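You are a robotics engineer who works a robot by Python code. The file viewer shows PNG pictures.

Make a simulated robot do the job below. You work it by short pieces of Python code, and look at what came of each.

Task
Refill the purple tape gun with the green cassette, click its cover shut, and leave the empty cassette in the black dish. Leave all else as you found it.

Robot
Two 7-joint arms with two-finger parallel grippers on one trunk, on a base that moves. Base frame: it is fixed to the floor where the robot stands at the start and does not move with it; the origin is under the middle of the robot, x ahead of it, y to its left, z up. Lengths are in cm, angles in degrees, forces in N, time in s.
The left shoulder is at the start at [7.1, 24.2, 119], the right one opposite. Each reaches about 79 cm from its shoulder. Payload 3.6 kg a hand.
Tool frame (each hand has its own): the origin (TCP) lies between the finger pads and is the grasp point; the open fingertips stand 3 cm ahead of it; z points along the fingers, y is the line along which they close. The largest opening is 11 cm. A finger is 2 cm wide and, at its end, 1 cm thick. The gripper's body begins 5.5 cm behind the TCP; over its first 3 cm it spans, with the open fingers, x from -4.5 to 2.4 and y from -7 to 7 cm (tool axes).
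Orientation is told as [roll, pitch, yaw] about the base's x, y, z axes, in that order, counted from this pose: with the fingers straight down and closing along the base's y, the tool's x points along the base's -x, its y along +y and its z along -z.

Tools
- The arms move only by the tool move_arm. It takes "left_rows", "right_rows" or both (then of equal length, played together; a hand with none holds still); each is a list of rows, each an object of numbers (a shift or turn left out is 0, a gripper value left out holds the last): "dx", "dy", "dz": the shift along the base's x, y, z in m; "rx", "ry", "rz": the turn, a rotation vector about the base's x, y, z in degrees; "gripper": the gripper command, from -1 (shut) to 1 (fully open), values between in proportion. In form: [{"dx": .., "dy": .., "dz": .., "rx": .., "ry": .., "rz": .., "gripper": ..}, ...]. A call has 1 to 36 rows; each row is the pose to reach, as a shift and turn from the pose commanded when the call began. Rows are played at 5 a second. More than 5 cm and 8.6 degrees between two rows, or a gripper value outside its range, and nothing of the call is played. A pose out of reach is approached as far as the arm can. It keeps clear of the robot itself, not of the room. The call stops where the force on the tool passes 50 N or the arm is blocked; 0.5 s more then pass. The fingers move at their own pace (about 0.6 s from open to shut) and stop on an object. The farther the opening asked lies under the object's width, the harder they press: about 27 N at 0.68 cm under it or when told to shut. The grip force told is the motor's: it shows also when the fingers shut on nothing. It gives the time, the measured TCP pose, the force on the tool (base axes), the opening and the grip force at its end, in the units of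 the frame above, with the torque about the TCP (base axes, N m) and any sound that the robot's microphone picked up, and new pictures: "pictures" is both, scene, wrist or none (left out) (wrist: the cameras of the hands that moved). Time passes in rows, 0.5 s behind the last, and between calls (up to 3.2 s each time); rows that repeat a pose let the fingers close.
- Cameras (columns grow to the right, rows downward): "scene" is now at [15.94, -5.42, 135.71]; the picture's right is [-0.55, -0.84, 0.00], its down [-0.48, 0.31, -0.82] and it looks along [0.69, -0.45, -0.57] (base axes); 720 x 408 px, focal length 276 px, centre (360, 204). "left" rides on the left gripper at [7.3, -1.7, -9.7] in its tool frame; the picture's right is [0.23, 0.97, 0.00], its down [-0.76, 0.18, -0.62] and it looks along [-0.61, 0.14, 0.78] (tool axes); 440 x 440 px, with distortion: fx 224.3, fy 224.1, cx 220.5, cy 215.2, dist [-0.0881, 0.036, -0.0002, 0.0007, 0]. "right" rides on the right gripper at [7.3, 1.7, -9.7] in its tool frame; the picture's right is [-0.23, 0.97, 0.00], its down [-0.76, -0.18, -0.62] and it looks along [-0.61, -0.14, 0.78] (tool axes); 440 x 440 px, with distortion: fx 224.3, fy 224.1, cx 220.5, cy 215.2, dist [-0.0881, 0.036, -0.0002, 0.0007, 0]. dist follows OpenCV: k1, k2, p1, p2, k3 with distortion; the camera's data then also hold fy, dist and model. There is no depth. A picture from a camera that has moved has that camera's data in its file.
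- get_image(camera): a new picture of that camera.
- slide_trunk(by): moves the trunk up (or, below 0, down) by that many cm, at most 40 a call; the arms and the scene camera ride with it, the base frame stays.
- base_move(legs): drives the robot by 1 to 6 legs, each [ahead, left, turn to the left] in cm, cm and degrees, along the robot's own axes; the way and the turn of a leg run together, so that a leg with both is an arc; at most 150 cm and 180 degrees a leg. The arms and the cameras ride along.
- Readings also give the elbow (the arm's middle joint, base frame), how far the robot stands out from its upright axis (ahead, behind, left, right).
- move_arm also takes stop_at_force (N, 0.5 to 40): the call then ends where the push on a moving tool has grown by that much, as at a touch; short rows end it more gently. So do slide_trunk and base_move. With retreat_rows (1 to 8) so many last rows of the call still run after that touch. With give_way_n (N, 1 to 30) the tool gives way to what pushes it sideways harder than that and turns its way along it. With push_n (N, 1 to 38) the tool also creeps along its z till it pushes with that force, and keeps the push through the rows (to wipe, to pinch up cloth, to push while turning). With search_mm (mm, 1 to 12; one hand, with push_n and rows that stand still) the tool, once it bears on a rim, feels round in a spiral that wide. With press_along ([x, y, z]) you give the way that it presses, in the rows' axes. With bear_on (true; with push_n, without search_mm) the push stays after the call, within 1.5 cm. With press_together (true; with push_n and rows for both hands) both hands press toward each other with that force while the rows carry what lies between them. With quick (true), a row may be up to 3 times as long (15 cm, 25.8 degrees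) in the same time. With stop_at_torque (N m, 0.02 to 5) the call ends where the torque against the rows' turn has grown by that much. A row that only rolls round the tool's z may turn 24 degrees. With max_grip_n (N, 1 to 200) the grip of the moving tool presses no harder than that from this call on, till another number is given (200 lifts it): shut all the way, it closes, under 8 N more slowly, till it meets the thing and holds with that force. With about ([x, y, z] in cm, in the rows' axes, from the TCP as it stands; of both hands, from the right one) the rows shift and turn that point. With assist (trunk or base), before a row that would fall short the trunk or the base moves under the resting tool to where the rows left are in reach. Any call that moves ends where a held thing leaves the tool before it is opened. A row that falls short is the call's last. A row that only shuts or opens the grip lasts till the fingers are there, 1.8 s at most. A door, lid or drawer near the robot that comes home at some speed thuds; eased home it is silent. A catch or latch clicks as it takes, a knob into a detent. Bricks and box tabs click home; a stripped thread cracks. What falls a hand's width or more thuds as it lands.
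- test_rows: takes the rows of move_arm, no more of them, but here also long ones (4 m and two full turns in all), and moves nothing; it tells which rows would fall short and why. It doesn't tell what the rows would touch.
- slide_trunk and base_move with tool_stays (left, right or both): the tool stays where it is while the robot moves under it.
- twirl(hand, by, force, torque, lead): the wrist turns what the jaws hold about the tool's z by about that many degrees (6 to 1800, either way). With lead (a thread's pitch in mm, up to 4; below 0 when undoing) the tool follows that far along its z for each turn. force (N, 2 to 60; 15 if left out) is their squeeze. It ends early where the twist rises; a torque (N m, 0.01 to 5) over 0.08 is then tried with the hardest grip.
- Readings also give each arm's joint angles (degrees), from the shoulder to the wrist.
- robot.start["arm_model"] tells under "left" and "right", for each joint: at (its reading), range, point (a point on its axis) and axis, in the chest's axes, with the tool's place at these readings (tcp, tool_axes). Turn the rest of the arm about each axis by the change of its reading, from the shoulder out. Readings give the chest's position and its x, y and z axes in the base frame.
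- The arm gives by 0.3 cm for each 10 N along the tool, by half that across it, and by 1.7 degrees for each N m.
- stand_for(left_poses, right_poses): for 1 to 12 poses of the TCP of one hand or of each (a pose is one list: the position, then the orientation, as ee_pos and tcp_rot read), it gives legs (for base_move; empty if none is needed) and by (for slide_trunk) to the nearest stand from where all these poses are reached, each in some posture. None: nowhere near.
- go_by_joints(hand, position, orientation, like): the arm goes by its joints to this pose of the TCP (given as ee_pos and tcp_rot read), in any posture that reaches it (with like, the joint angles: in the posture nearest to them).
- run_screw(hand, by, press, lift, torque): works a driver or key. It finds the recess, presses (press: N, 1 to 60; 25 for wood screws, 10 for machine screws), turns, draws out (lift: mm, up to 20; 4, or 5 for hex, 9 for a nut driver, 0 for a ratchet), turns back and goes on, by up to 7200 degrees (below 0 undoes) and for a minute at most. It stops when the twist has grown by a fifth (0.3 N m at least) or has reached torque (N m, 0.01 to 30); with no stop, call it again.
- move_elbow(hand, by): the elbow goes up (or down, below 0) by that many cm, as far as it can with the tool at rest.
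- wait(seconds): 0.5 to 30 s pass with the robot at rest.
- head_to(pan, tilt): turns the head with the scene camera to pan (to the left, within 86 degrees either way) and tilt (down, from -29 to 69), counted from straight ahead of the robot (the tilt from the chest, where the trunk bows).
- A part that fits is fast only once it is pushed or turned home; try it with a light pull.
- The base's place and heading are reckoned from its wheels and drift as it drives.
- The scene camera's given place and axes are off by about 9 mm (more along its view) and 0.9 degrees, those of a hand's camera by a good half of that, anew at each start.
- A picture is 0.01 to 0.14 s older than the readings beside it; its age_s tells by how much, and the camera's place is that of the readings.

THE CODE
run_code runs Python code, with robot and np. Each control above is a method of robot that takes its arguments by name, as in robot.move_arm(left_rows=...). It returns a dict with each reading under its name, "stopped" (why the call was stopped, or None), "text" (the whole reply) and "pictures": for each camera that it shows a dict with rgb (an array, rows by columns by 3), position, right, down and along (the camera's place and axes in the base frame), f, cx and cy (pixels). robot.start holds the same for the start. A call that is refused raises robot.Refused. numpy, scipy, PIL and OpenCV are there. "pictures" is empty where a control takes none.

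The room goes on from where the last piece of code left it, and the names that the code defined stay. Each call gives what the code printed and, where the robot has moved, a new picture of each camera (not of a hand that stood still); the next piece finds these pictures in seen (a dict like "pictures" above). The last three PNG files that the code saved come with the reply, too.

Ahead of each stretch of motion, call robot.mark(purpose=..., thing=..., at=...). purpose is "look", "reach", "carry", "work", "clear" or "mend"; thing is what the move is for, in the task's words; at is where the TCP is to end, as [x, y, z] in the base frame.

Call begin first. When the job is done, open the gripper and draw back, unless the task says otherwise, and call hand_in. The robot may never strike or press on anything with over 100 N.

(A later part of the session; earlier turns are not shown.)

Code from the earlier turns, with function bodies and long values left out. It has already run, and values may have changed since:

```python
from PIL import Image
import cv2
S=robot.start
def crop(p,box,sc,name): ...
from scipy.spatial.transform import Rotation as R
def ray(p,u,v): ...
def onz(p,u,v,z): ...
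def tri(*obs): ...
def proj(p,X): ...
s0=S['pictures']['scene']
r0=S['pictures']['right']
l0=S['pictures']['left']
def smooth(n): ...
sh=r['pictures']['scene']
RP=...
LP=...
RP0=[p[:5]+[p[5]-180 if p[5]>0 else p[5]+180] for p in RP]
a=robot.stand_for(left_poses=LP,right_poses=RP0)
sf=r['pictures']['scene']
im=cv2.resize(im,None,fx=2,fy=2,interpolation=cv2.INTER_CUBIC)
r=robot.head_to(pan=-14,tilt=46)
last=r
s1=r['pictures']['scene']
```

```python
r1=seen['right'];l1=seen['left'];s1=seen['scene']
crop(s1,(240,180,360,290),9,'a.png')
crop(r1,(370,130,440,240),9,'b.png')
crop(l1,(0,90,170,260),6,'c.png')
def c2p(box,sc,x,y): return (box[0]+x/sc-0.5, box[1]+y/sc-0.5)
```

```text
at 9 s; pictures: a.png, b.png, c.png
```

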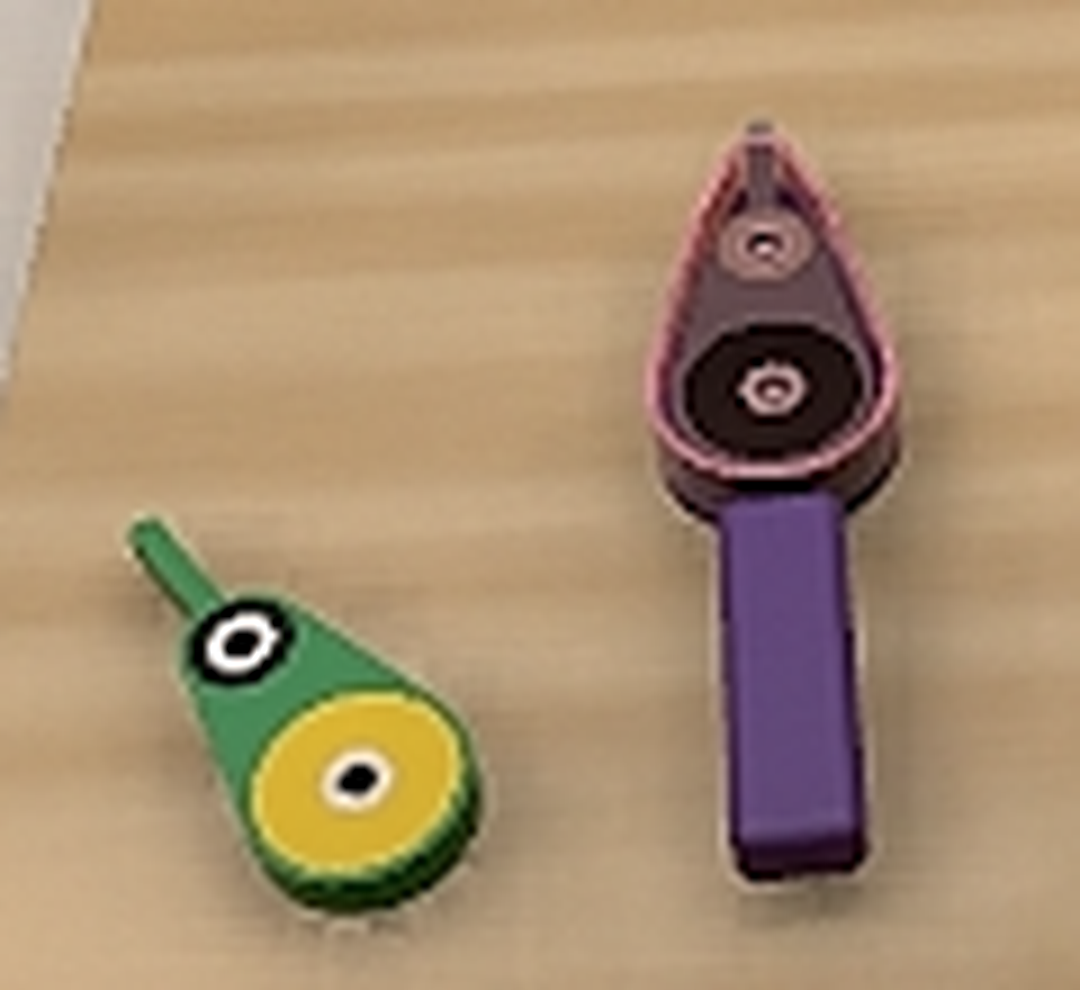

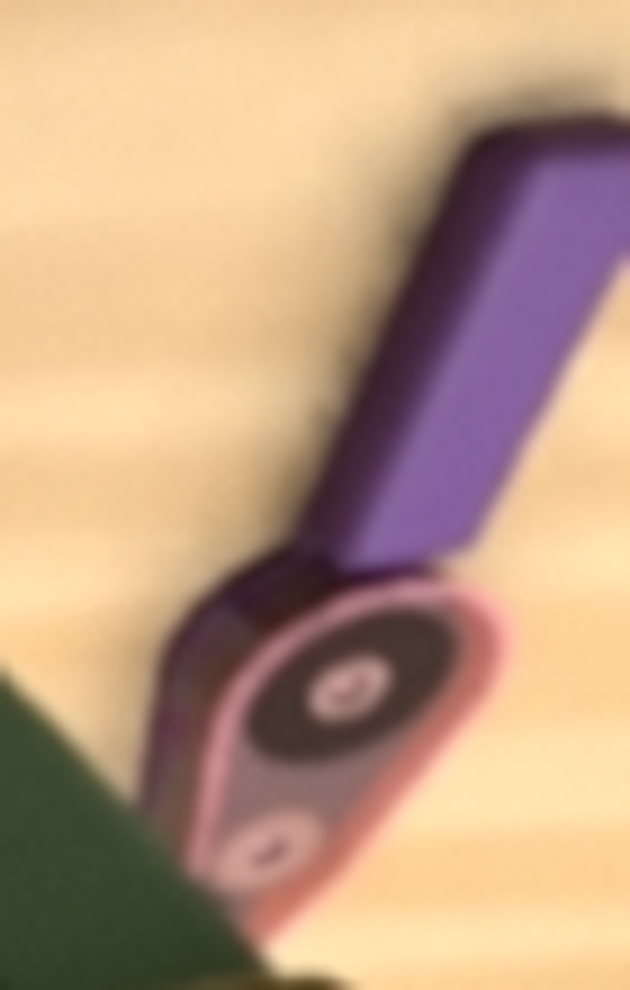

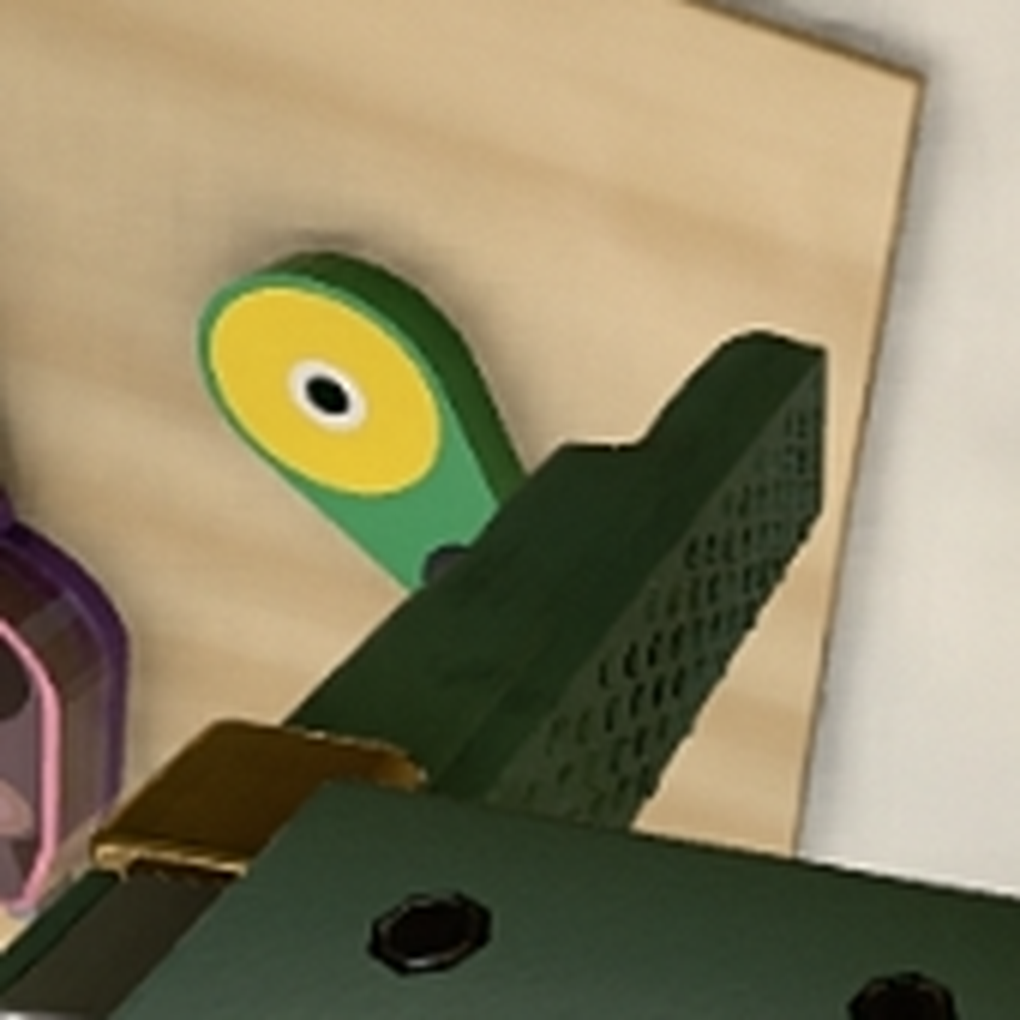

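```python
from scipy.optimize import least_squares
OBS=[]
def ob(p,cam,name,uv,pre=False,sig=0.7): OBS.append((p,cam,name,np.array(uv,float),pre,sig))
A=lambda x,y:c2p((240,180),9,x,y);B=lambda x,y:c2p((370,130),9,x,y);C=lambda x,y:c2p((0,90),6,x,y)
for n,uv in dict(H1=A(772,389),H2=A(765,245),G1=A(357,778),G2=A(241,642),HE=A(797,838),b2=(218,324),b1=(251,170),b3=(477.5,154),b4=(566,282.5),Gt=A(143,523),Ht=A(759,125)).items(): ob(s1,'scene',n,uv)
for n,uv in dict(H1=B(349,689),H2=B(268,850),HE=B(598,160),b4=(161,133)).items(): ob(r1,'right',n,uv)
for n,uv in dict(G1=C(327,396),b2=C(923,80)).items(): ob(l1,'left',n,uv)
D=lambda x,y:c2p((310,170),8,x,y);E=lambda x,y:c2p((180,190),7,x,y);F=lambda x,y:c2p((495,250),9,x,y)
for n,uv in dict(H1=D(513,325),H2=D(453,261),G1=D(400,567),G2=D(271,522),HE=D(688,526),b2=(337,284.5),b1=(290,194),Gt=D(160,483)).items(): ob(s0,'scene',n,uv,True)
for n,uv in dict(G1=E(544,402),G2=E(629,474),HE=E(247,376),b2=E(876,115)).items(): ob(r0,'right',n,uv,True)
for n,uv in dict(H1=F(722,336),H2=F(642,208),G1=F(453,589),G2=F(275,440),HE=F(970,757),b2=(502,351),b1=(472.5,229.5),Gt=F(120,318)).items(): ob(sh,'scene',n,uv,True)
ob(l0,'left','b2',(26.5,127),True,1.5)
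CAL={c:np.zeros(6) for c in('scene','left','right')}
def corr(p,d,pre=None):
    M=np.stack([p['right'],p['down'],p['along']],1); U,_,Vt=np.linalg.svd(M); M=U@Vt
    pos=np.array(p['position'])+M@d[:3]; M=M@R.from_rotvec(np.radians(d[3:])).as_matrix()
    if pre is not None:
        Q=R.from_euler('z',pre[2],degrees=True).as_matrix(); pos=Q@pos+[pre[0],pre[1],0]; M=Q@M
    q=dict(p); q.update(position=pos,right=M[:,0],down=M[:,1],along=M[:,2]); return q
EXTRA=[]
def bundle(verbose=True):
    names=sorted({o[2] for o in OBS})
    X0=[]
    for n in names:
        os_=[o for o in OBS if o[2]==n]
        X0.append(onz(os_[0][0],*os_[0][3],86))
    cams=['scene','left','right']
    def un(x): return {c:x[6*i:6*i+6] for i,c in enumerate(cams)},x[18:21],dict(zip(names,x[21:].reshape(-1,3)))
    def res(x):
        cal,pre,P=un(x);out=[]
        for p,c,n,uv,pr,sg in OBS: out+=list((proj(corr(p,cal[c],pre if pr else None),P[n])[0]-uv)/sg)
        for c in cams:
            k=1 if c=='scene' else 0.55
            out+=list(cal[c]/(k*np.array([.5,.5,.7,.55,.55,.55])))
        out+=list(pre/[0.6,0.6,0.5])
        for n in names: out.append((P[n][2]-86)/10)
        for a in('b1','b3','b4'): out.append((P[a][2]-P['b2'][2])/0.05)
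        out+=[(P['G1'][2]-P['G2'][2])/0.02,(P['H1'][2]-P['H2'][2])/0.02]
        for f in EXTRA: out+=list(f(cal,P))
        return np.array(out)
    s=least_squares(res,np.r_[np.zeros(21),np.ravel(X0)],loss='soft_l1')
    cal,pre,P=un(s.x)
    if verbose:
        print('cost',s.cost,len(s.fun),cal,pre)
        for n in names: print(n,P[n])
    return cal,P,s
CAL,P,sol=bundle()
sc1=corr(s1,CAL['scene'])
crop(s1,(410,160,515,225),10,'a.png')
```

```text
cost 7.372955512914976 113 {'scene': array([ 0.46,  0.18,  1.29, -0.35,  0.21, -0.5 ]), 'left': array([-0.13,  0.31,  0.03, -0.11, -0.05, -0.16]), 'right': array([ 0.08, -0.28, -0.03,  0.41,  0.17,  0.07])} [ 0.1  -0.09  0.09]
G1 [ 59.59 -34.63  87.71]
G2 [ 63.6  -32.33  87.71]
Gt [ 67.53 -30.21  87.46]
H1 [ 67.42 -44.49  88.33]
H2 [ 71.97 -45.01  88.33]
HE [ 55.88 -43.21  88.12]
Ht [ 78.6  -45.74  86.  ]
b1 [ 91.75 -28.58  85.9 ]
b2 [ 52.04 -23.95  85.89]
b3 [ 84.54 -90.84  85.89]
b4 [ 44.64 -85.82  85.89]
at 9 s; pictures: a.png
```

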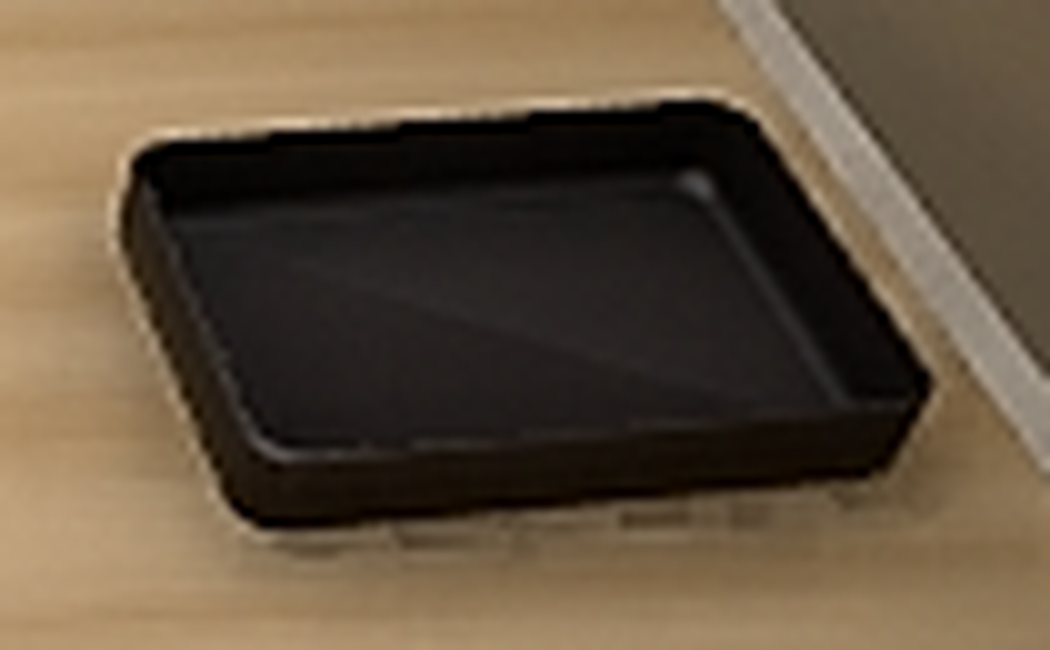

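```python
Dd=lambda x,y:c2p((410,160),10,x,y)
for xy in[(122,148),(735,95),(945,400),(262,462)]: print(onz(sc1,*Dd(*xy),88.3))
print(onz(sc1,*Dd(245,530),85.9),onz(sc1,*Dd(890,475),85.9))
print('cover',onz(sc1,*A(646,385),89),onz(sc1,*A(900,375),89),onz(sc1,*A(775,480),89),onz(sc1,*A(760,132),89))
print('handle',onz(sc1,*A(720,505),88),onz(sc1,*A(842,497),88),onz(sc1,*A(730,840),88),onz(sc1,*A(865,832),88))
R0=R.from_matrix(np.diag([-1.,1,-1]))
def rot(e): return R.from_euler('xyz',e,degrees=True)
def pose(r,h): return np.array(r[h+'_ee_pos'],float),np.array(r[h+'_tcp_rot'],float)
from scipy.interpolate import PchipInterpolator
def path(h,wps,n=None,grip=None,start=None,maxd=4.0,maxa=7.8):
    p0,e0=start if start is not None else pose(last,h)
    W=np.array([np.r_[p0,e0]]+[list(w) for w in wps],float)
    W[0,5]+=360*np.round((W[1,5]-W[0,5])/360)
    d=np.maximum(np.linalg.norm(np.diff(W[:,:3],axis=0),axis=1)/maxd,np.linalg.norm(np.diff(W[:,3:],axis=0),axis=1)/maxa)
    t=np.r_[0,np.cumsum(d+1e-6)];f=PchipInterpolator(t/t[-1],W)
    n=n or max(2,int(np.ceil(t[-1]*1.3)))
    rows=[]
    for i,s in enumerate(smooth(n)):
        w=f(s);dp=(w[:3]-p0)/100;rv=(rot(w[3:])*rot(e0).inv()).as_rotvec(degrees=True)
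        row=dict(dx=dp[0],dy=dp[1],dz=dp[2],rx=rv[0],ry=rv[1],rz=rv[2])
        if grip is not None: row['gripper']=grip
        rows.append({k:float(v) for k,v in row.items()})
    return rows
gw=lambda w:w/5.5-1
rr=path('right',[[55,-66,106,0,0,87],[67.4,-44.5,97,0,0,173.5]]);print(len(rr))
print('R +',robot.test_rows(right_rows=rr)['text'])
rr2=path('right',[[55,-66,106,0,0,-93],[67.4,-44.5,97,0,0,-186.5]]);print(len(rr2))
print('R -',robot.test_rows(right_rows=rr2)['text'])
rr3=path('right',[[67.4,-44.5,97,0,0,-6.5],[59.6,-34.6,90,0,0,30]])
print('R 0',robot.test_rows(right_rows=rr3)['text'])
for nm,w in dict(a=[[52,-30,99,0,25,87],[53,-42.9,94,0,55,173.5]],b=[[52,-30,99,0,25,-93],[53,-42.9,94,0,55,-186.5]],c=[[53,-42.9,94,0,-40,-6.5]]).items():
    lr=path('left',w);print(nm,len(lr),robot.test_rows(left_rows=lr)['text'])
```

```text
[ 77.31 -70.28  88.3 ]
[ 75.64 -86.35  88.3 ]
[ 64.71 -85.11  88.3 ]
[ 66.55 -69.1   88.3 ]
[ 66.64 -69.26  85.9 ] [ 64.7 -84.7  85.9]
cover [ 67.62 -41.69  89.  ] [ 66.55 -47.39  89.  ] [ 64.22 -44.13  89.  ] [ 75.22 -45.5   89.  ]
handle [ 64.6  -42.86  88.  ] [ 64.18 -45.56  88.  ] [ 56.2  -41.85  88.  ] [ 55.74 -44.52  88.  ]
29
R + right hand would fall short: row 1, 2, 3, 4, 5, 6, 7, 8, 9, 10, 11, 12, 13, 14, 15, 16, 17, 18, 19, 20, 21, 22, 23, 24, 25, 26, 27, 28, 29 (row 1: joint 7 at its end (1 is at the shoulder); short by 0.4 cm and 3.0 degrees; another posture of the arm reaches the last pose; with assist the robot looks for a place from which the rows are in reach)
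32
R - right hand would fall short: row 25, 26, 27, 28, 29, 30, 31, 32 (row 25: joint 1, 2 at its end (1 is at the shoulder); short by 1.7 cm and 5.0 degrees; another posture of the arm reaches the last pose; with assist the robot looks for a place from which the rows are in reach)
R 0 right hand would fall short: row 9, 10, 11, 12, 13, 14, 15, 16, 17, 18, 19, 20 (row 9: joint 1, 2 at its end (1 is at the shoulder); short by 1.1 cm and 0.0 degrees; another posture of the arm reaches the last pose; with assist the robot looks for a place from which the rows are in reach)
a 31 left hand would fall short: row 18, 19, 20, 21, 22, 23, 24, 25, 26, 27, 28, 29, 30, 31 (row 18: joint 3, 7 at its end (1 is at the shoulder); short by 1.0 cm and 6.0 degrees; another posture of the arm reaches the last pose; with assist the robot looks for a place from which the rows are in reach)
b 33 left hand would fall short: row 31, 32, 33 (row 31: the arm would meet the robot's body; short by 0.3 cm and 2.0 degrees; another posture of the arm reaches the last pose; with assist the robot looks for a place from which the rows are in reach)
c 9 every row is in reach
at 9 s; pictures: scene
```

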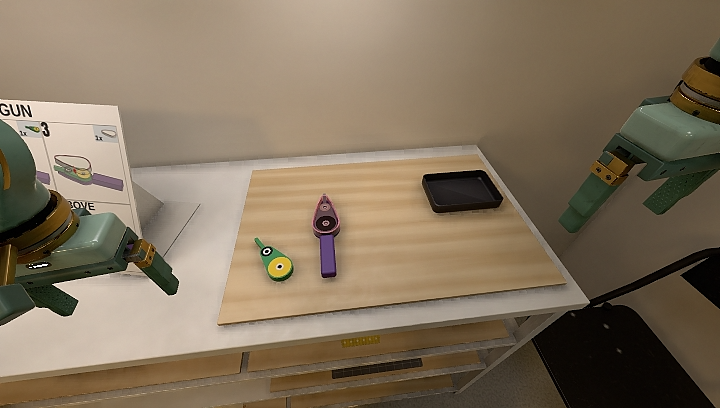

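```python
AM=S['arm_model']
def fk(h,q,st=None):
    st=st or last;m=AM[h];Rm=np.eye(3);t=np.zeros(3);pts=[]
    for i in range(7):
        p=np.array(m['point'][i]);a=np.array(m['axis'][i]);a=a/np.linalg.norm(a)
        pts.append(Rm@p+t)
        Q=R.from_rotvec(a*np.radians(q[i]-m['at'][i])).as_matrix()
        t=Rm@(p-Q@p)+t;Rm=Rm@Q
    Cx=np.array(st['chest axes']).T;c=np.array(st['chest position'])
    return Cx@(Rm@m['tcp']+t)+c,Cx@Rm@np.array(m['tool_axes']).T,np.array(pts)@Cx.T+c
print(fk('left',last['left_joint angles'])[:2])
def ik(h,w,q0,reg=0.01):
    Rt=(rot(w[3:])*R0).as_matrix();rg=np.array(AM[h]['range'])
    def res(q):
        p,M,_=fk(h,q);return np.r_[p-w[:3],R.from_matrix(M@Rt.T).as_rotvec(degrees=True)*0.4,reg*(q-q0)]
    s=least_squares(res,np.clip(q0,rg[:,0]+.5,rg[:,1]-.5),bounds=(rg[:,0],rg[:,1]),max_nfev=60)
    return s.x,np.linalg.norm(s.fun[:6])
for seed in ([80,20,70,70,-60,105,-30],[80,20,70,70,-130,115,30],[60,20,45,70,-100,90,0]):
  print('seed',seed)
  for w in ([67.4,-44.5,97,0,0,173.5],[67.4,-44.5,89.5,0,0,173.5],[59.6,-34.6,89,0,0,210],[71,-76,90,0,0,173.5],[71,-76,90,0,0,83.5],[67.4,-44.5,89.5,0,0,-6.5]):
    q,e=ik('right',np.array(w),np.array(seed,float));print(w,q.round(0),round(e,2),fk('right',q)[2][3])
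```

```text
(array([ 52.64, -16.36, 101.39]), array([[-1.,  0.,  0.],
       [ 0.,  1.,  0.],
       [-0.,  0., -1.]]))
seed [80, 20, 70, 70, -60, 105, -30]
[67.4, -44.5, 97, 0, 0, 173.5] [ 66.   0. -41.  75. 145. 164. -23.] 0.18 [ 47.56 -61.99 104.24]
[67.4, -44.5, 89.5, 0, 0, 173.5] [ 49. -23.  -5.  71. 101. 153. -45.] 0.06 [ 40.86 -51.22  99.16]
[59.6, -34.6, 89, 0, 0, 210] [ 42. -23. -29.  78. 104. 164. -69.] 0.05 [ 37.78 -50.15  96.98]
[71, -76, 90, 0, 0, 173.5] [114.  -4. 147.  66.  27.  61. -47.] 0.07 [ 50.7  -63.23 125.1 ]
[71, -76, 90, 0, 0, 83.5] [ 95. -17. 104.  66.  60.  89.  22.] 0.05 [ 50.51 -57.04 116.48]
[67.4, -44.5, 89.5, 0, 0, -6.5] [  59.    3.  -49.   77.  164.  136. -172.] 3.03 [ 45.43 -63.24 100.74]
seed [80, 20, 70, 70, -130, 115, 30]
[67.4, -44.5, 97, 0, 0, 173.5] [  79.   10.  -64.   75. -164.  133.   14.] 0.04 [ 49.74 -66.57 109.74]
[67.4, -44.5, 89.5, 0, 0, 173.5] [  71.    9.  -65.   71. -164.  122.   18.] 0.04 [ 48.28 -66.07 105.83]
[59.6, -34.6, 89, 0, 0, 210] [  70.    0.  -73.   78. -164.  123.   -2.] 0.03 [ 47.87 -60.9  105.  ]
[71, -76, 90, 0, 0, 173.5] [  65.   38.  -46.   66. -164.  121.  -20.] 0.04 [ 42.61 -81.26 106.55]
[71, -76, 90, 0, 0, 83.5] [  65.   38.  -46.   66. -164.  121.   70.] 0.05 [ 42.64 -81.24 106.57]
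[67.4, -44.5, 89.5, 0, 0, -6.5] [  76.   -1.  -61.   44. -164.  126.  172.] 6.11 [ 49.44 -60.75 108.74]
seed [60, 20, 45, 70, -100, 90, 0]
[67.4, -44.5, 97, 0, 0, 173.5] [  80.   11.  -67.   75. -160.  130.   17.] 0.04 [ 49.93 -66.91 110.48]
[67.4, -44.5, 89.5, 0, 0, 173.5] [  71.    9.  -65.   71. -164.  122.   18.] 0.04 [ 48.28 -66.07 105.83]
[59.6, -34.6, 89, 0, 0, 210] [  72.    1.  -76.   78. -159.  120.    1.] 0.03 [ 48.34 -61.18 105.91]
[71, -76, 90, 0, 0, 173.5] [  66.   39.  -47.   66. -162.  120.  -19.] 0.04 [ 42.63 -81.42 106.81]
[71, -76, 90, 0, 0, 83.5] [  65.   38.  -46.   66. -164.  121.   70.] 0.05 [ 42.64 -81.23 106.57]
[67.4, -44.5, 89.5, 0, 0, -6.5] [  76.   -1.  -61.   44. -164.  126.  172.] 6.11 [ 49.44 -60.74 108.74]
at 9 s; pictures: none, as the robot has not moved
```

```python
w=np.array([67.4,-44.5,99,0,0,173.5])
q,e=ik('right',w,np.array([95,10,-88,75,-130,110,25.]));print(q,e)
q0=np.array(last['right_joint angles'])
print(np.array([fk('right',q0+(q-q0)*s)[0] for s in np.linspace(0,1,9)]))
robot.mark(purpose="reach",thing="cover of the purple tape gun",at=[67.4,-44.5,99])
last=robot.go_by_joints(hand='right',position=[67.4,-44.5,99],orientation=[0,0,173.5],like=[float(x) for x in q])
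print(last['text'])
```

```text
[  94.82   13.72  -86.7    75.12 -130.19  111.78   31.04] 0.0029952061725806514
[[ 43.38 -75.8  111.97]
 [ 46.53 -77.79 110.01]
 [ 50.08 -77.82 106.79]
 [ 54.07 -75.3  103.21]
 [ 58.09 -70.37 100.19]
 [ 61.55 -63.79  98.24]
 [ 64.11 -56.65  97.43]
 [ 65.9  -50.02  97.67]
 [ 67.4  -44.5   99.  ]]
t: 13.0
left_ee_pos: [52.52, -16.33, 101.36]
left_tcp_rot: [0.0, -0.1, -0.1]
left_ft_force: [0.5, 0.4, -0.4]
left_torque: [0.03, 0.0, -0.02]
left_grip_width: 11.0
left_grasp_force: 0.0
left_joint angles: [94.5, 57.3, -82.7, 126.1, 129.7, -116.2, 107.6]
left_elbow: [39.81, 9.53, 117.98]
right_ee_pos: [67.46, -44.38, 99.03]
right_tcp_rot: [0.0, 0.0, 173.6]
right_ft_force: [0.3, -0.5, 0.4]
right_torque: [-0.01, 0.01, -0.03]
right_grip_width: 10.96
right_grasp_force: 0.1
right_joint angles: [95.8, 13.4, -87.9, 74.5, -128.5, 110.7, 31.4]
right_elbow: [50.64, -67.99, 118.03]
trunk travel left (down, up): [-30.7, 45.7]
robot x, y, heading: [12.8, -39.42, -0.2]
stands out: [64.5, 30.3, 55.3, 35.1]
chest position: [18.08, -39.33, 119.27]
chest axes: [[0.9897, -0.0046, -0.143], [0.0046, 1.0, 0.0], [0.143, -0.0007, 0.9897]]
head pan, tilt: [-13.9, 46.0]
at 13 s; pictures: scene, right
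```

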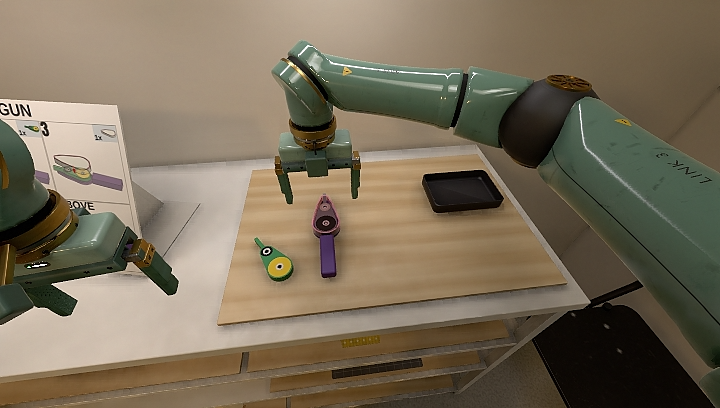

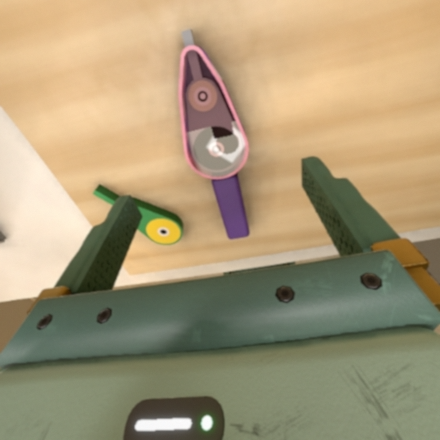

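```python
r2=seen['right'];s2=seen['scene']
crop(r2,(150,15,280,195),7,'a.png')
crop(r2,(80,140,350,290),5,'b.png')
crop(s2,(260,110,380,250),8,'c.png')
```

```text
at 13 s; pictures: a.png, b.png, c.png
```

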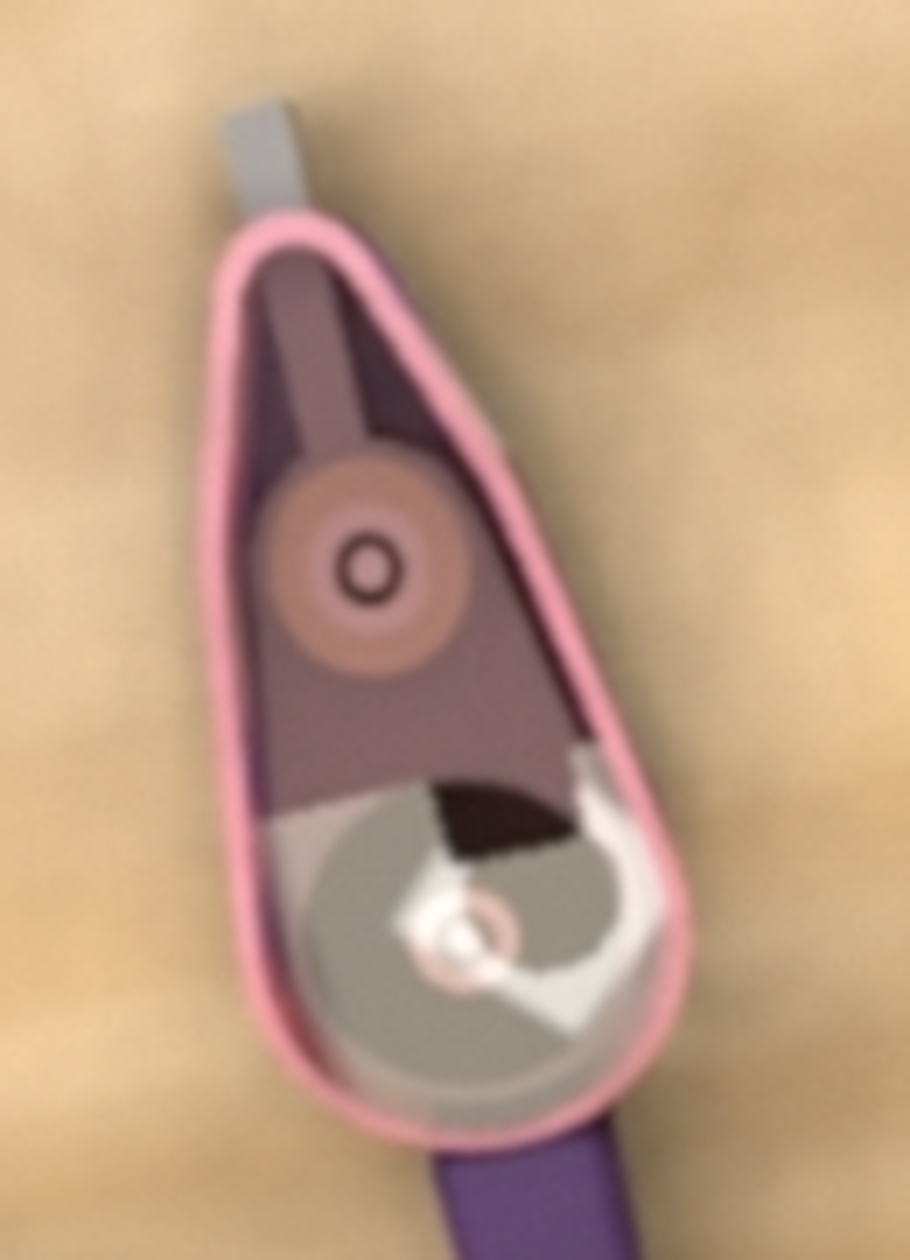

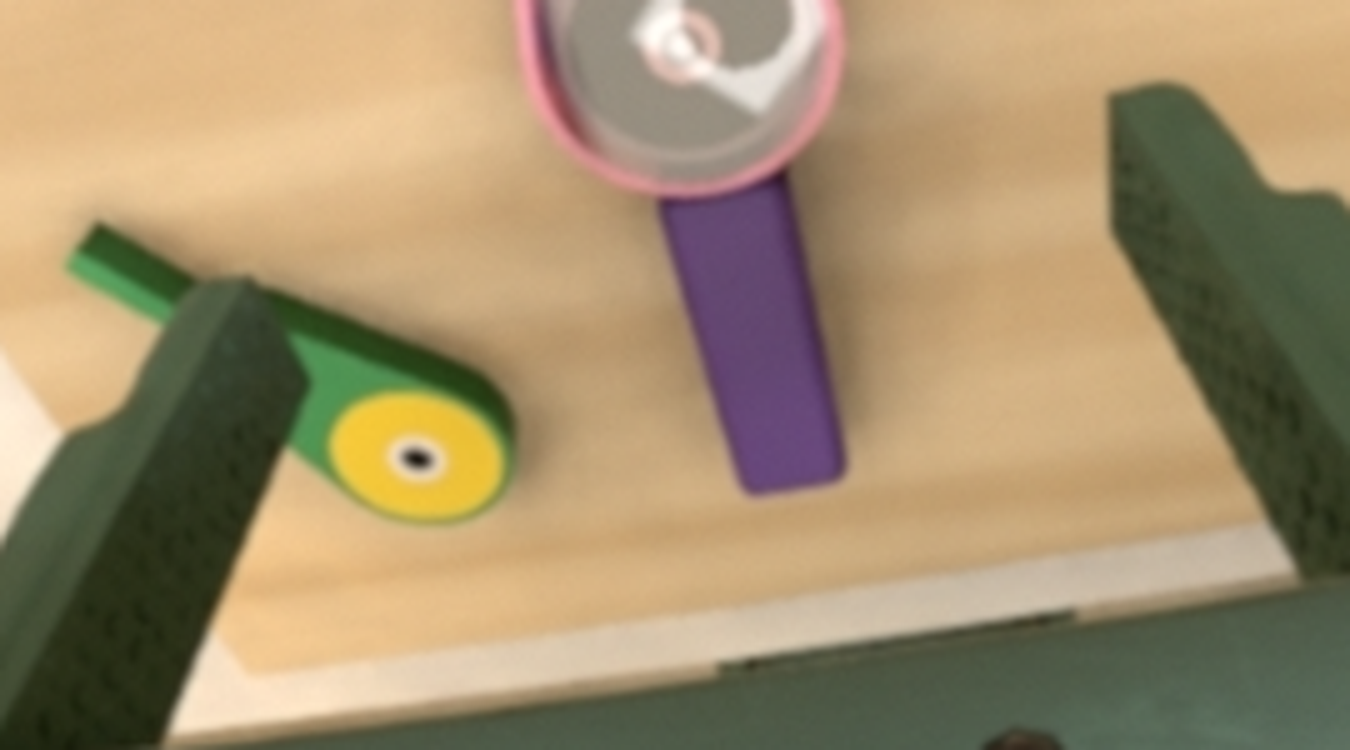

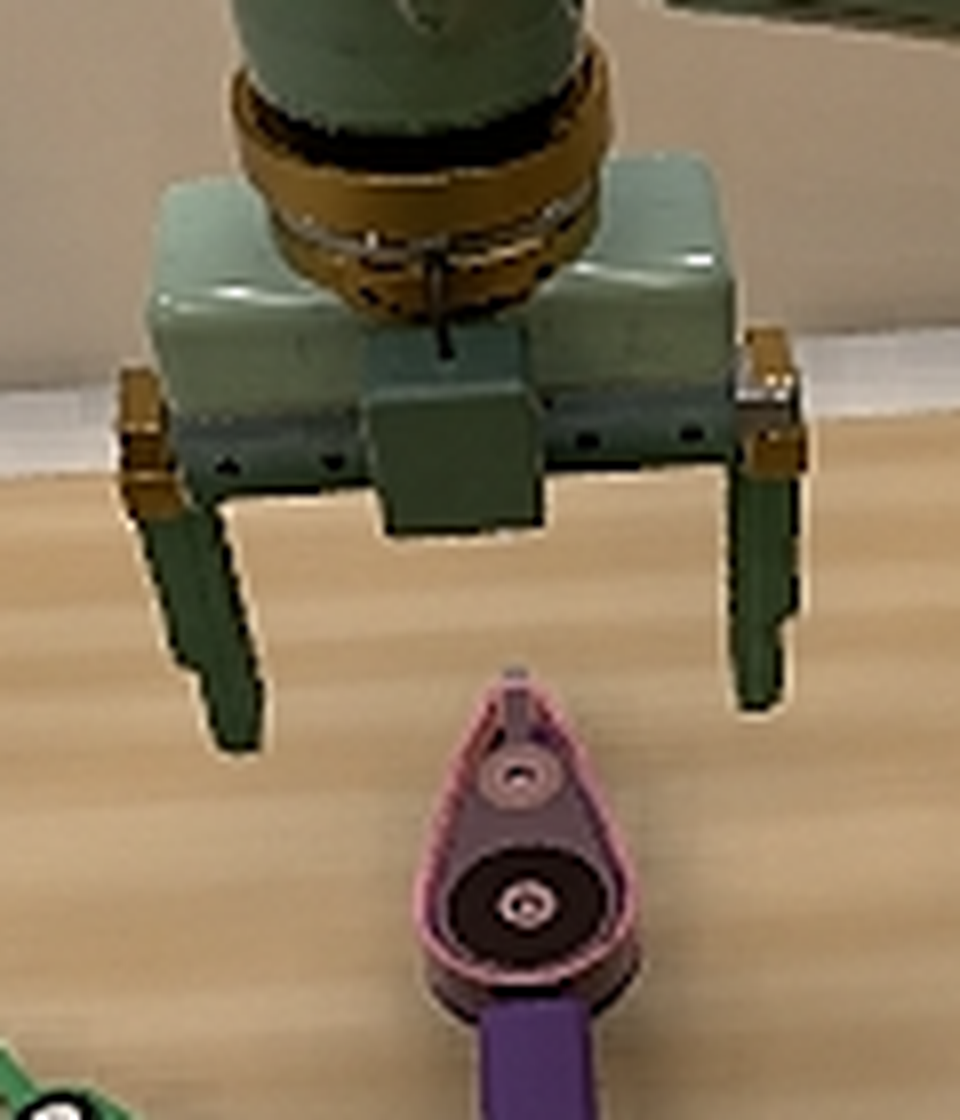

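```python
A2=lambda x,y:c2p((150,15),7,x,y);B2=lambda x,y:c2p((80,140),5,x,y);C2=lambda x,y:c2p((260,110),8,x,y)
for n,uv in dict(H1=A2(464,941),H2=A2(369,569),G1=B2(417,458),HE=B2(797,486),b2=B2(250,674),Gt=B2(73,258),Ht=A2(254,110)).items(): ob(r2,'right',n,uv,sig=0.4 if n in('H1','H2','G1') else 1)
def tool(st,h): 
    p,e=pose(st,h); return p,(rot(e)*R0).as_matrix()
st2=last
pT,MT=tool(st2,'right')
tips=[((0.9,5.48,3),B2(1110,97)),((-0.9,5.48,3),B2(1113,230)),((0.9,-5.48,3),B2(247,280)),((-0.9,-5.48,3),B2(310,385))]
for X,uv in tips: print(proj(r2,pT+MT@X),proj(corr(r2,CAL['right']),pT+MT@X),np.array(uv))
stips=[((-.9,5.95,3),C2(758,713)),((-.9,-5.95,3),C2(238,754))]
for X,uv in stips: print(proj(corr(s2,CAL['scene']),pT+MT@X),np.array(uv))
def ex1(cal,P,pT=pT,MT=MT):
    o=[]
    c=corr(r2,cal['right'])
    for X,uv in tips: o+=list((proj(c,pT+MT@X)[0]-uv)/1.5)
    c=corr(s2,cal['scene'])
    for X,uv in stips: o+=list((proj(c,pT+MT@X)[0]-uv)/1.0)
    return o
EXTRA[:]=[ex1]
CAL,P,sol=bundle()
print(np.array(ex1(CAL,P)))
```

```text
[[303.53 153.33]] [[301.21 159.62]] [301.5 158.9]
[[303.8  178.86]] [[301.63 184.73]] [302.1 185.5]
[[135.95 188.74]] [[134.18 194.61]] [128.9 195.5]
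[[147.15 209.53]] [[145.44 215.09]] [141.5 216.5]
[[353.15 196.82]] [354.25 198.62]
[[288.91 202.41]] [289.25 203.75]
cost 13.247976653111277 139 {'scene': array([ 0.56, -0.05,  1.22, -0.5 , -0.01, -0.52]), 'left': array([-0.23,  0.29, -0.08, -0.09, -0.05, -0.28]), 'right': array([ 0.08, -0.39,  0.21,  0.28,  0.64,  0.22])} [ 0.19 -0.35  0.05]
G1 [ 59.44 -34.59  88.05]
G2 [ 63.45 -32.29  88.05]
Gt [ 67.18 -30.18  87.96]
H1 [ 67.27 -44.36  88.66]
H2 [ 71.84 -44.87  88.65]
HE [ 55.8  -43.14  88.44]
Ht [ 76.17 -45.36  88.48]
b1 [ 91.18 -28.44  86.43]
b2 [ 51.86 -23.99  86.43]
b3 [ 84.01 -90.08  86.43]
b4 [ 44.64 -85.29  86.43]
[-0.68  0.6  -0.83 -0.19  1.19  0.03  0.55 -0.15 -0.59 -1.25  0.31 -0.78]
at 13 s; pictures: none, as the robot has not moved
```

```python
def frame(o,hd):
    a=np.radians(hd);return np.array([o[0],o[1],0.]),np.array([np.cos(a),np.sin(a),0]),np.array([-np.sin(a),np.cos(a),0])
def rect(p,z,o,hd,ur=(-5,11),vr=(-4,4),s=60,grid=True):
    O,U,V=frame(o,hd)
    us=np.arange(ur[0],ur[1],1/s);vs=np.arange(vr[1],vr[0],-1/s)
    uu,vv=np.meshgrid(us,vs);X=O+uu[...,None]*U+vv[...,None]*V+[0,0,z]
    Xc=X.reshape(-1,3)-p['position'];x=(Xc@p['right'])/(Xc@p['along']);y=(Xc@p['down'])/(Xc@p['along'])
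    if 'dist' in p:
        k1,k2,p1,p2,_=p['dist'];r2_=x*x+y*y;f=1+k1*r2_+k2*r2_**2
        x,y=x*f+2*p1*x*y+p2*(r2_+2*x*x),y*f+p1*(r2_+2*y*y)+2*p2*x*y
    mx=(x*p['f']+p['cx']).reshape(uu.shape).astype(np.float32);my=(y*p.get('fy',p['f'])+p['cy']).reshape(uu.shape).astype(np.float32)
    im=cv2.remap(p['rgb'],mx,my,cv2.INTER_CUBIC)
    if grid:
        for u in range(int(np.ceil(ur[0])),int(ur[1])+1):
            for v in range(int(np.ceil(vr[0])),int(vr[1])+1):
                cv2.circle(im,(int(round((u-ur[0])*s)),int(round((vr[1]-v)*s))),2,(0,255,255) if u and v else (255,0,0),-1)
    return im
HD=-6.3;O=P['H1']
ims=[np.vstack([rect(corr(p,CAL[c]),z,O,HD,s=40) for p,c in((r2,'right'),(s1,'scene'),(r1,'right'),(l1,'left'))]) for z in (89.0,89.4)]
Image.fromarray(np.hstack(ims)).save('a.png')
O_,U,V=frame(O,HD)
th=50
tip=O_-9.6*U+[0,0,86.43+1.15]
LT=tip-3*(U*np.sin(np.radians(th))-np.array([0,0,1])*np.cos(np.radians(th)));print(LT)
lr=path('left',[[*(LT+[-1,0,5]),0,-th,HD],[*LT,0,-th,HD]]);print(len(lr),robot.test_rows(left_rows=lr)['text'])
```

```text
[ 55.45 -43.06  89.51]
11 every row is in reach
at 13 s; pictures: scene, a.png
```

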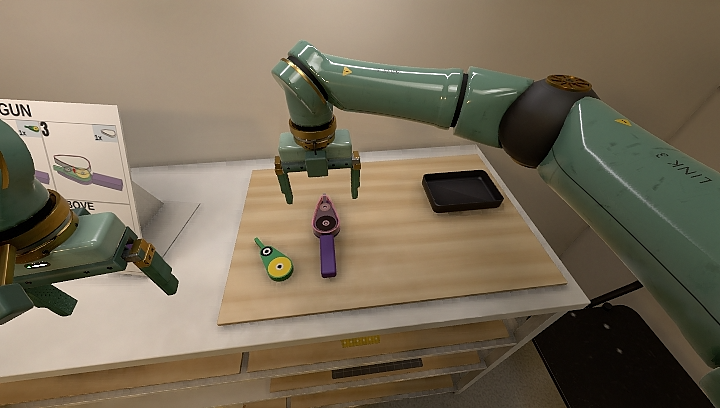

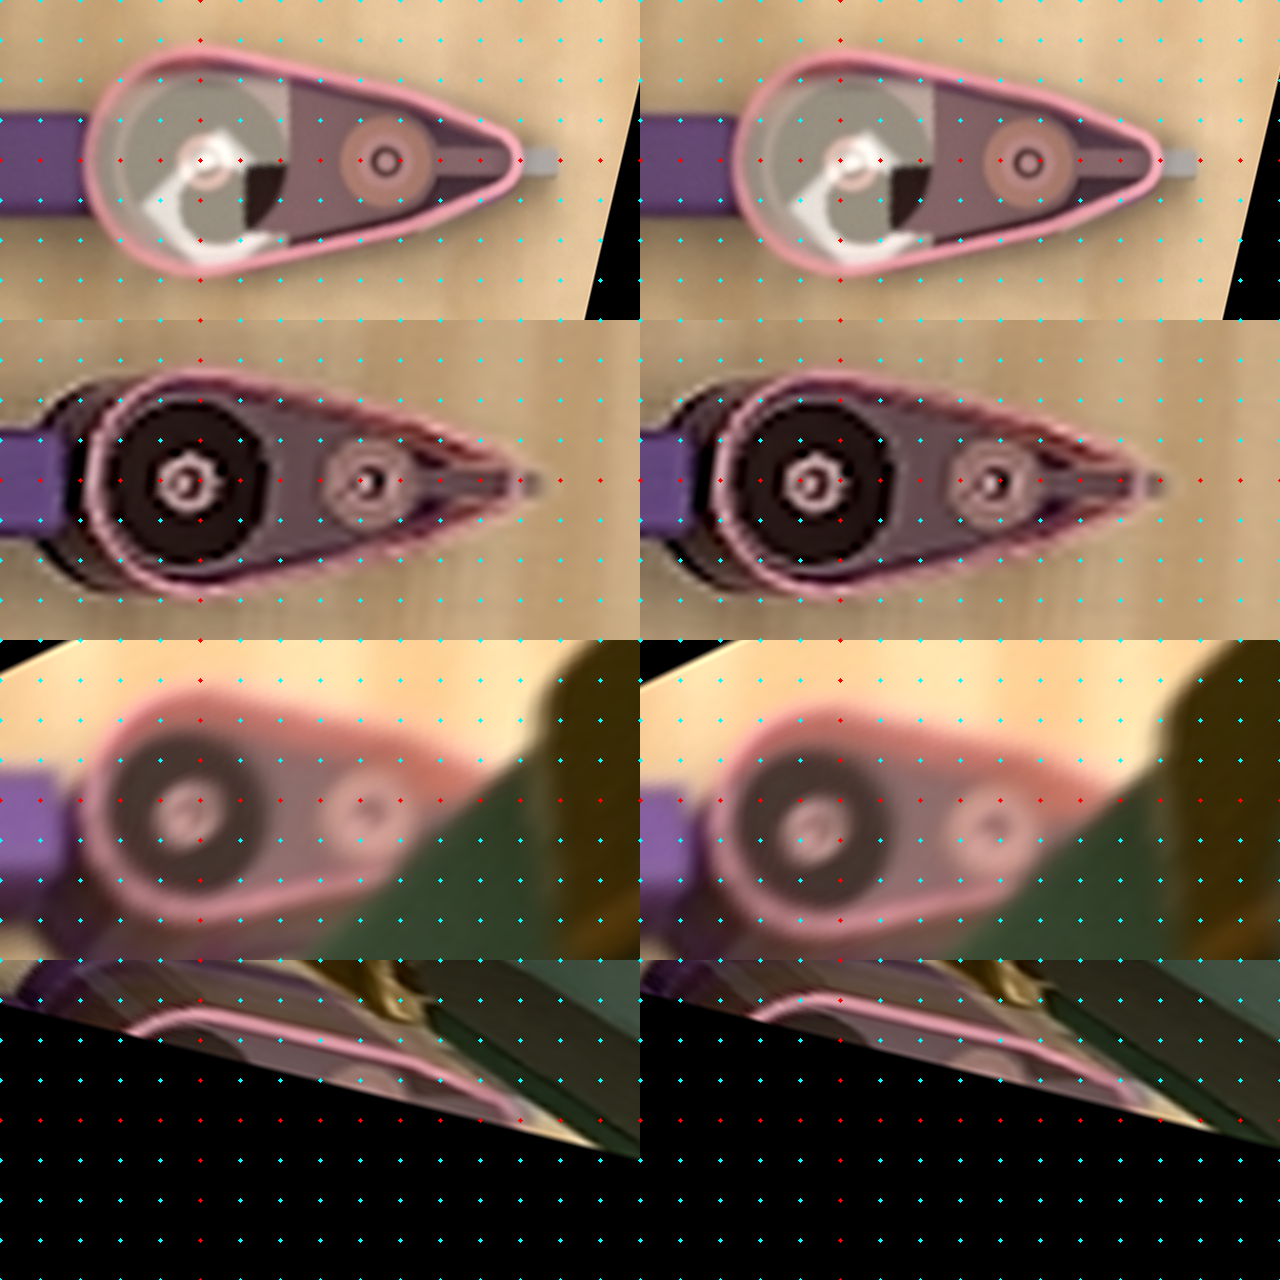

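```python
def show(r,hs=('left','right')):
    print('t',r['t'],'stopped:',r['stopped'])
    for h in hs: print(h,r[h+'_ee_pos'],r[h+'_tcp_rot'],'F',r[h+'_ft_force'],'T',r[h+'_torque'],'w',r[h+'_grip_width'],'g',r[h+'_grasp_force'])
    skip=('t:','left_','right_','trunk','robot x','stands','chest','head','left joints','right joints')
    for l in r['text'].split('\n'):
        if not l.startswith(skip) or 'mean' in l: print('  >',l)
robot.mark(purpose="reach",thing="handle and cover of the purple tape gun",at=[float(x) for x in LT])
lr=path('left',[[*(LT+[-1.2,3,6]),0,-th+6,HD],[*(LT+[-0.6,0.07,2.4]),0,-th,HD]],n=12,grip=gw(5.2))
rr=path('right',[[O[0],O[1],93.3,0,0,180+HD]],n=12,grip=gw(7.6))
t=robot.test_rows(left_rows=lr,right_rows=rr)['text'];print(t)
if 'every row' in t:
    last=robot.move_arm(left_rows=lr,right_rows=rr);show(last)
```

```text
every row is in reach
t 15.9 stopped: None
left [54.72, -43.23, 92.0] [0.3, -50.0, -6.6] F [-0.1, 0.0, -0.7] T [0.0, -0.02, 0.04] w 5.22 g 0.0
right [67.34, -44.55, 93.33] [0.0, 0.0, 173.6] F [0.3, 0.0, 0.0] T [-0.01, 0.01, 0.01] w 7.59 g 0.1
at 16 s; pictures: scene, right, left
```

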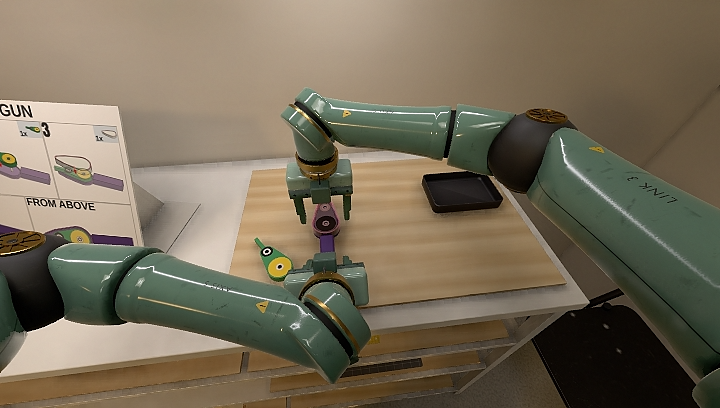

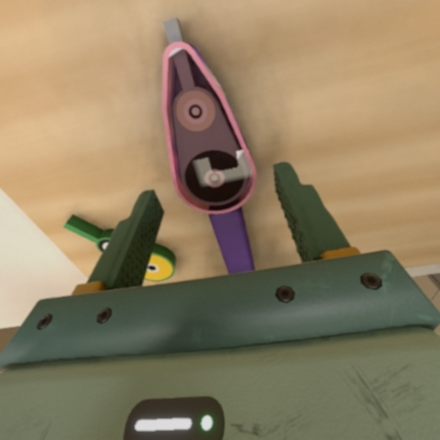

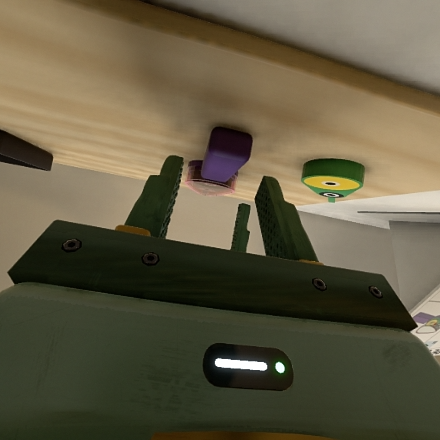

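```python
r3=seen['right'];l3=seen['left'];s3=seen['scene'];st3=last
crop(r3,(125,5,315,225),6,'a.png')
crop(l3,(140,110,380,250),6,'b.png')
for h,p in(('right',r3),('left',l3)):
    pT_,MT_=tool(last,h);print(MT_.T@(p['position']-pT_))
print(MT.T@(r2['position']-pT))
```

```text
[ 7.25  1.71 -9.6 ]
[ 7.35 -1.56 -9.83]
[ 7.29  1.82 -9.7 ]
at 16 s; pictures: a.png, b.png
```

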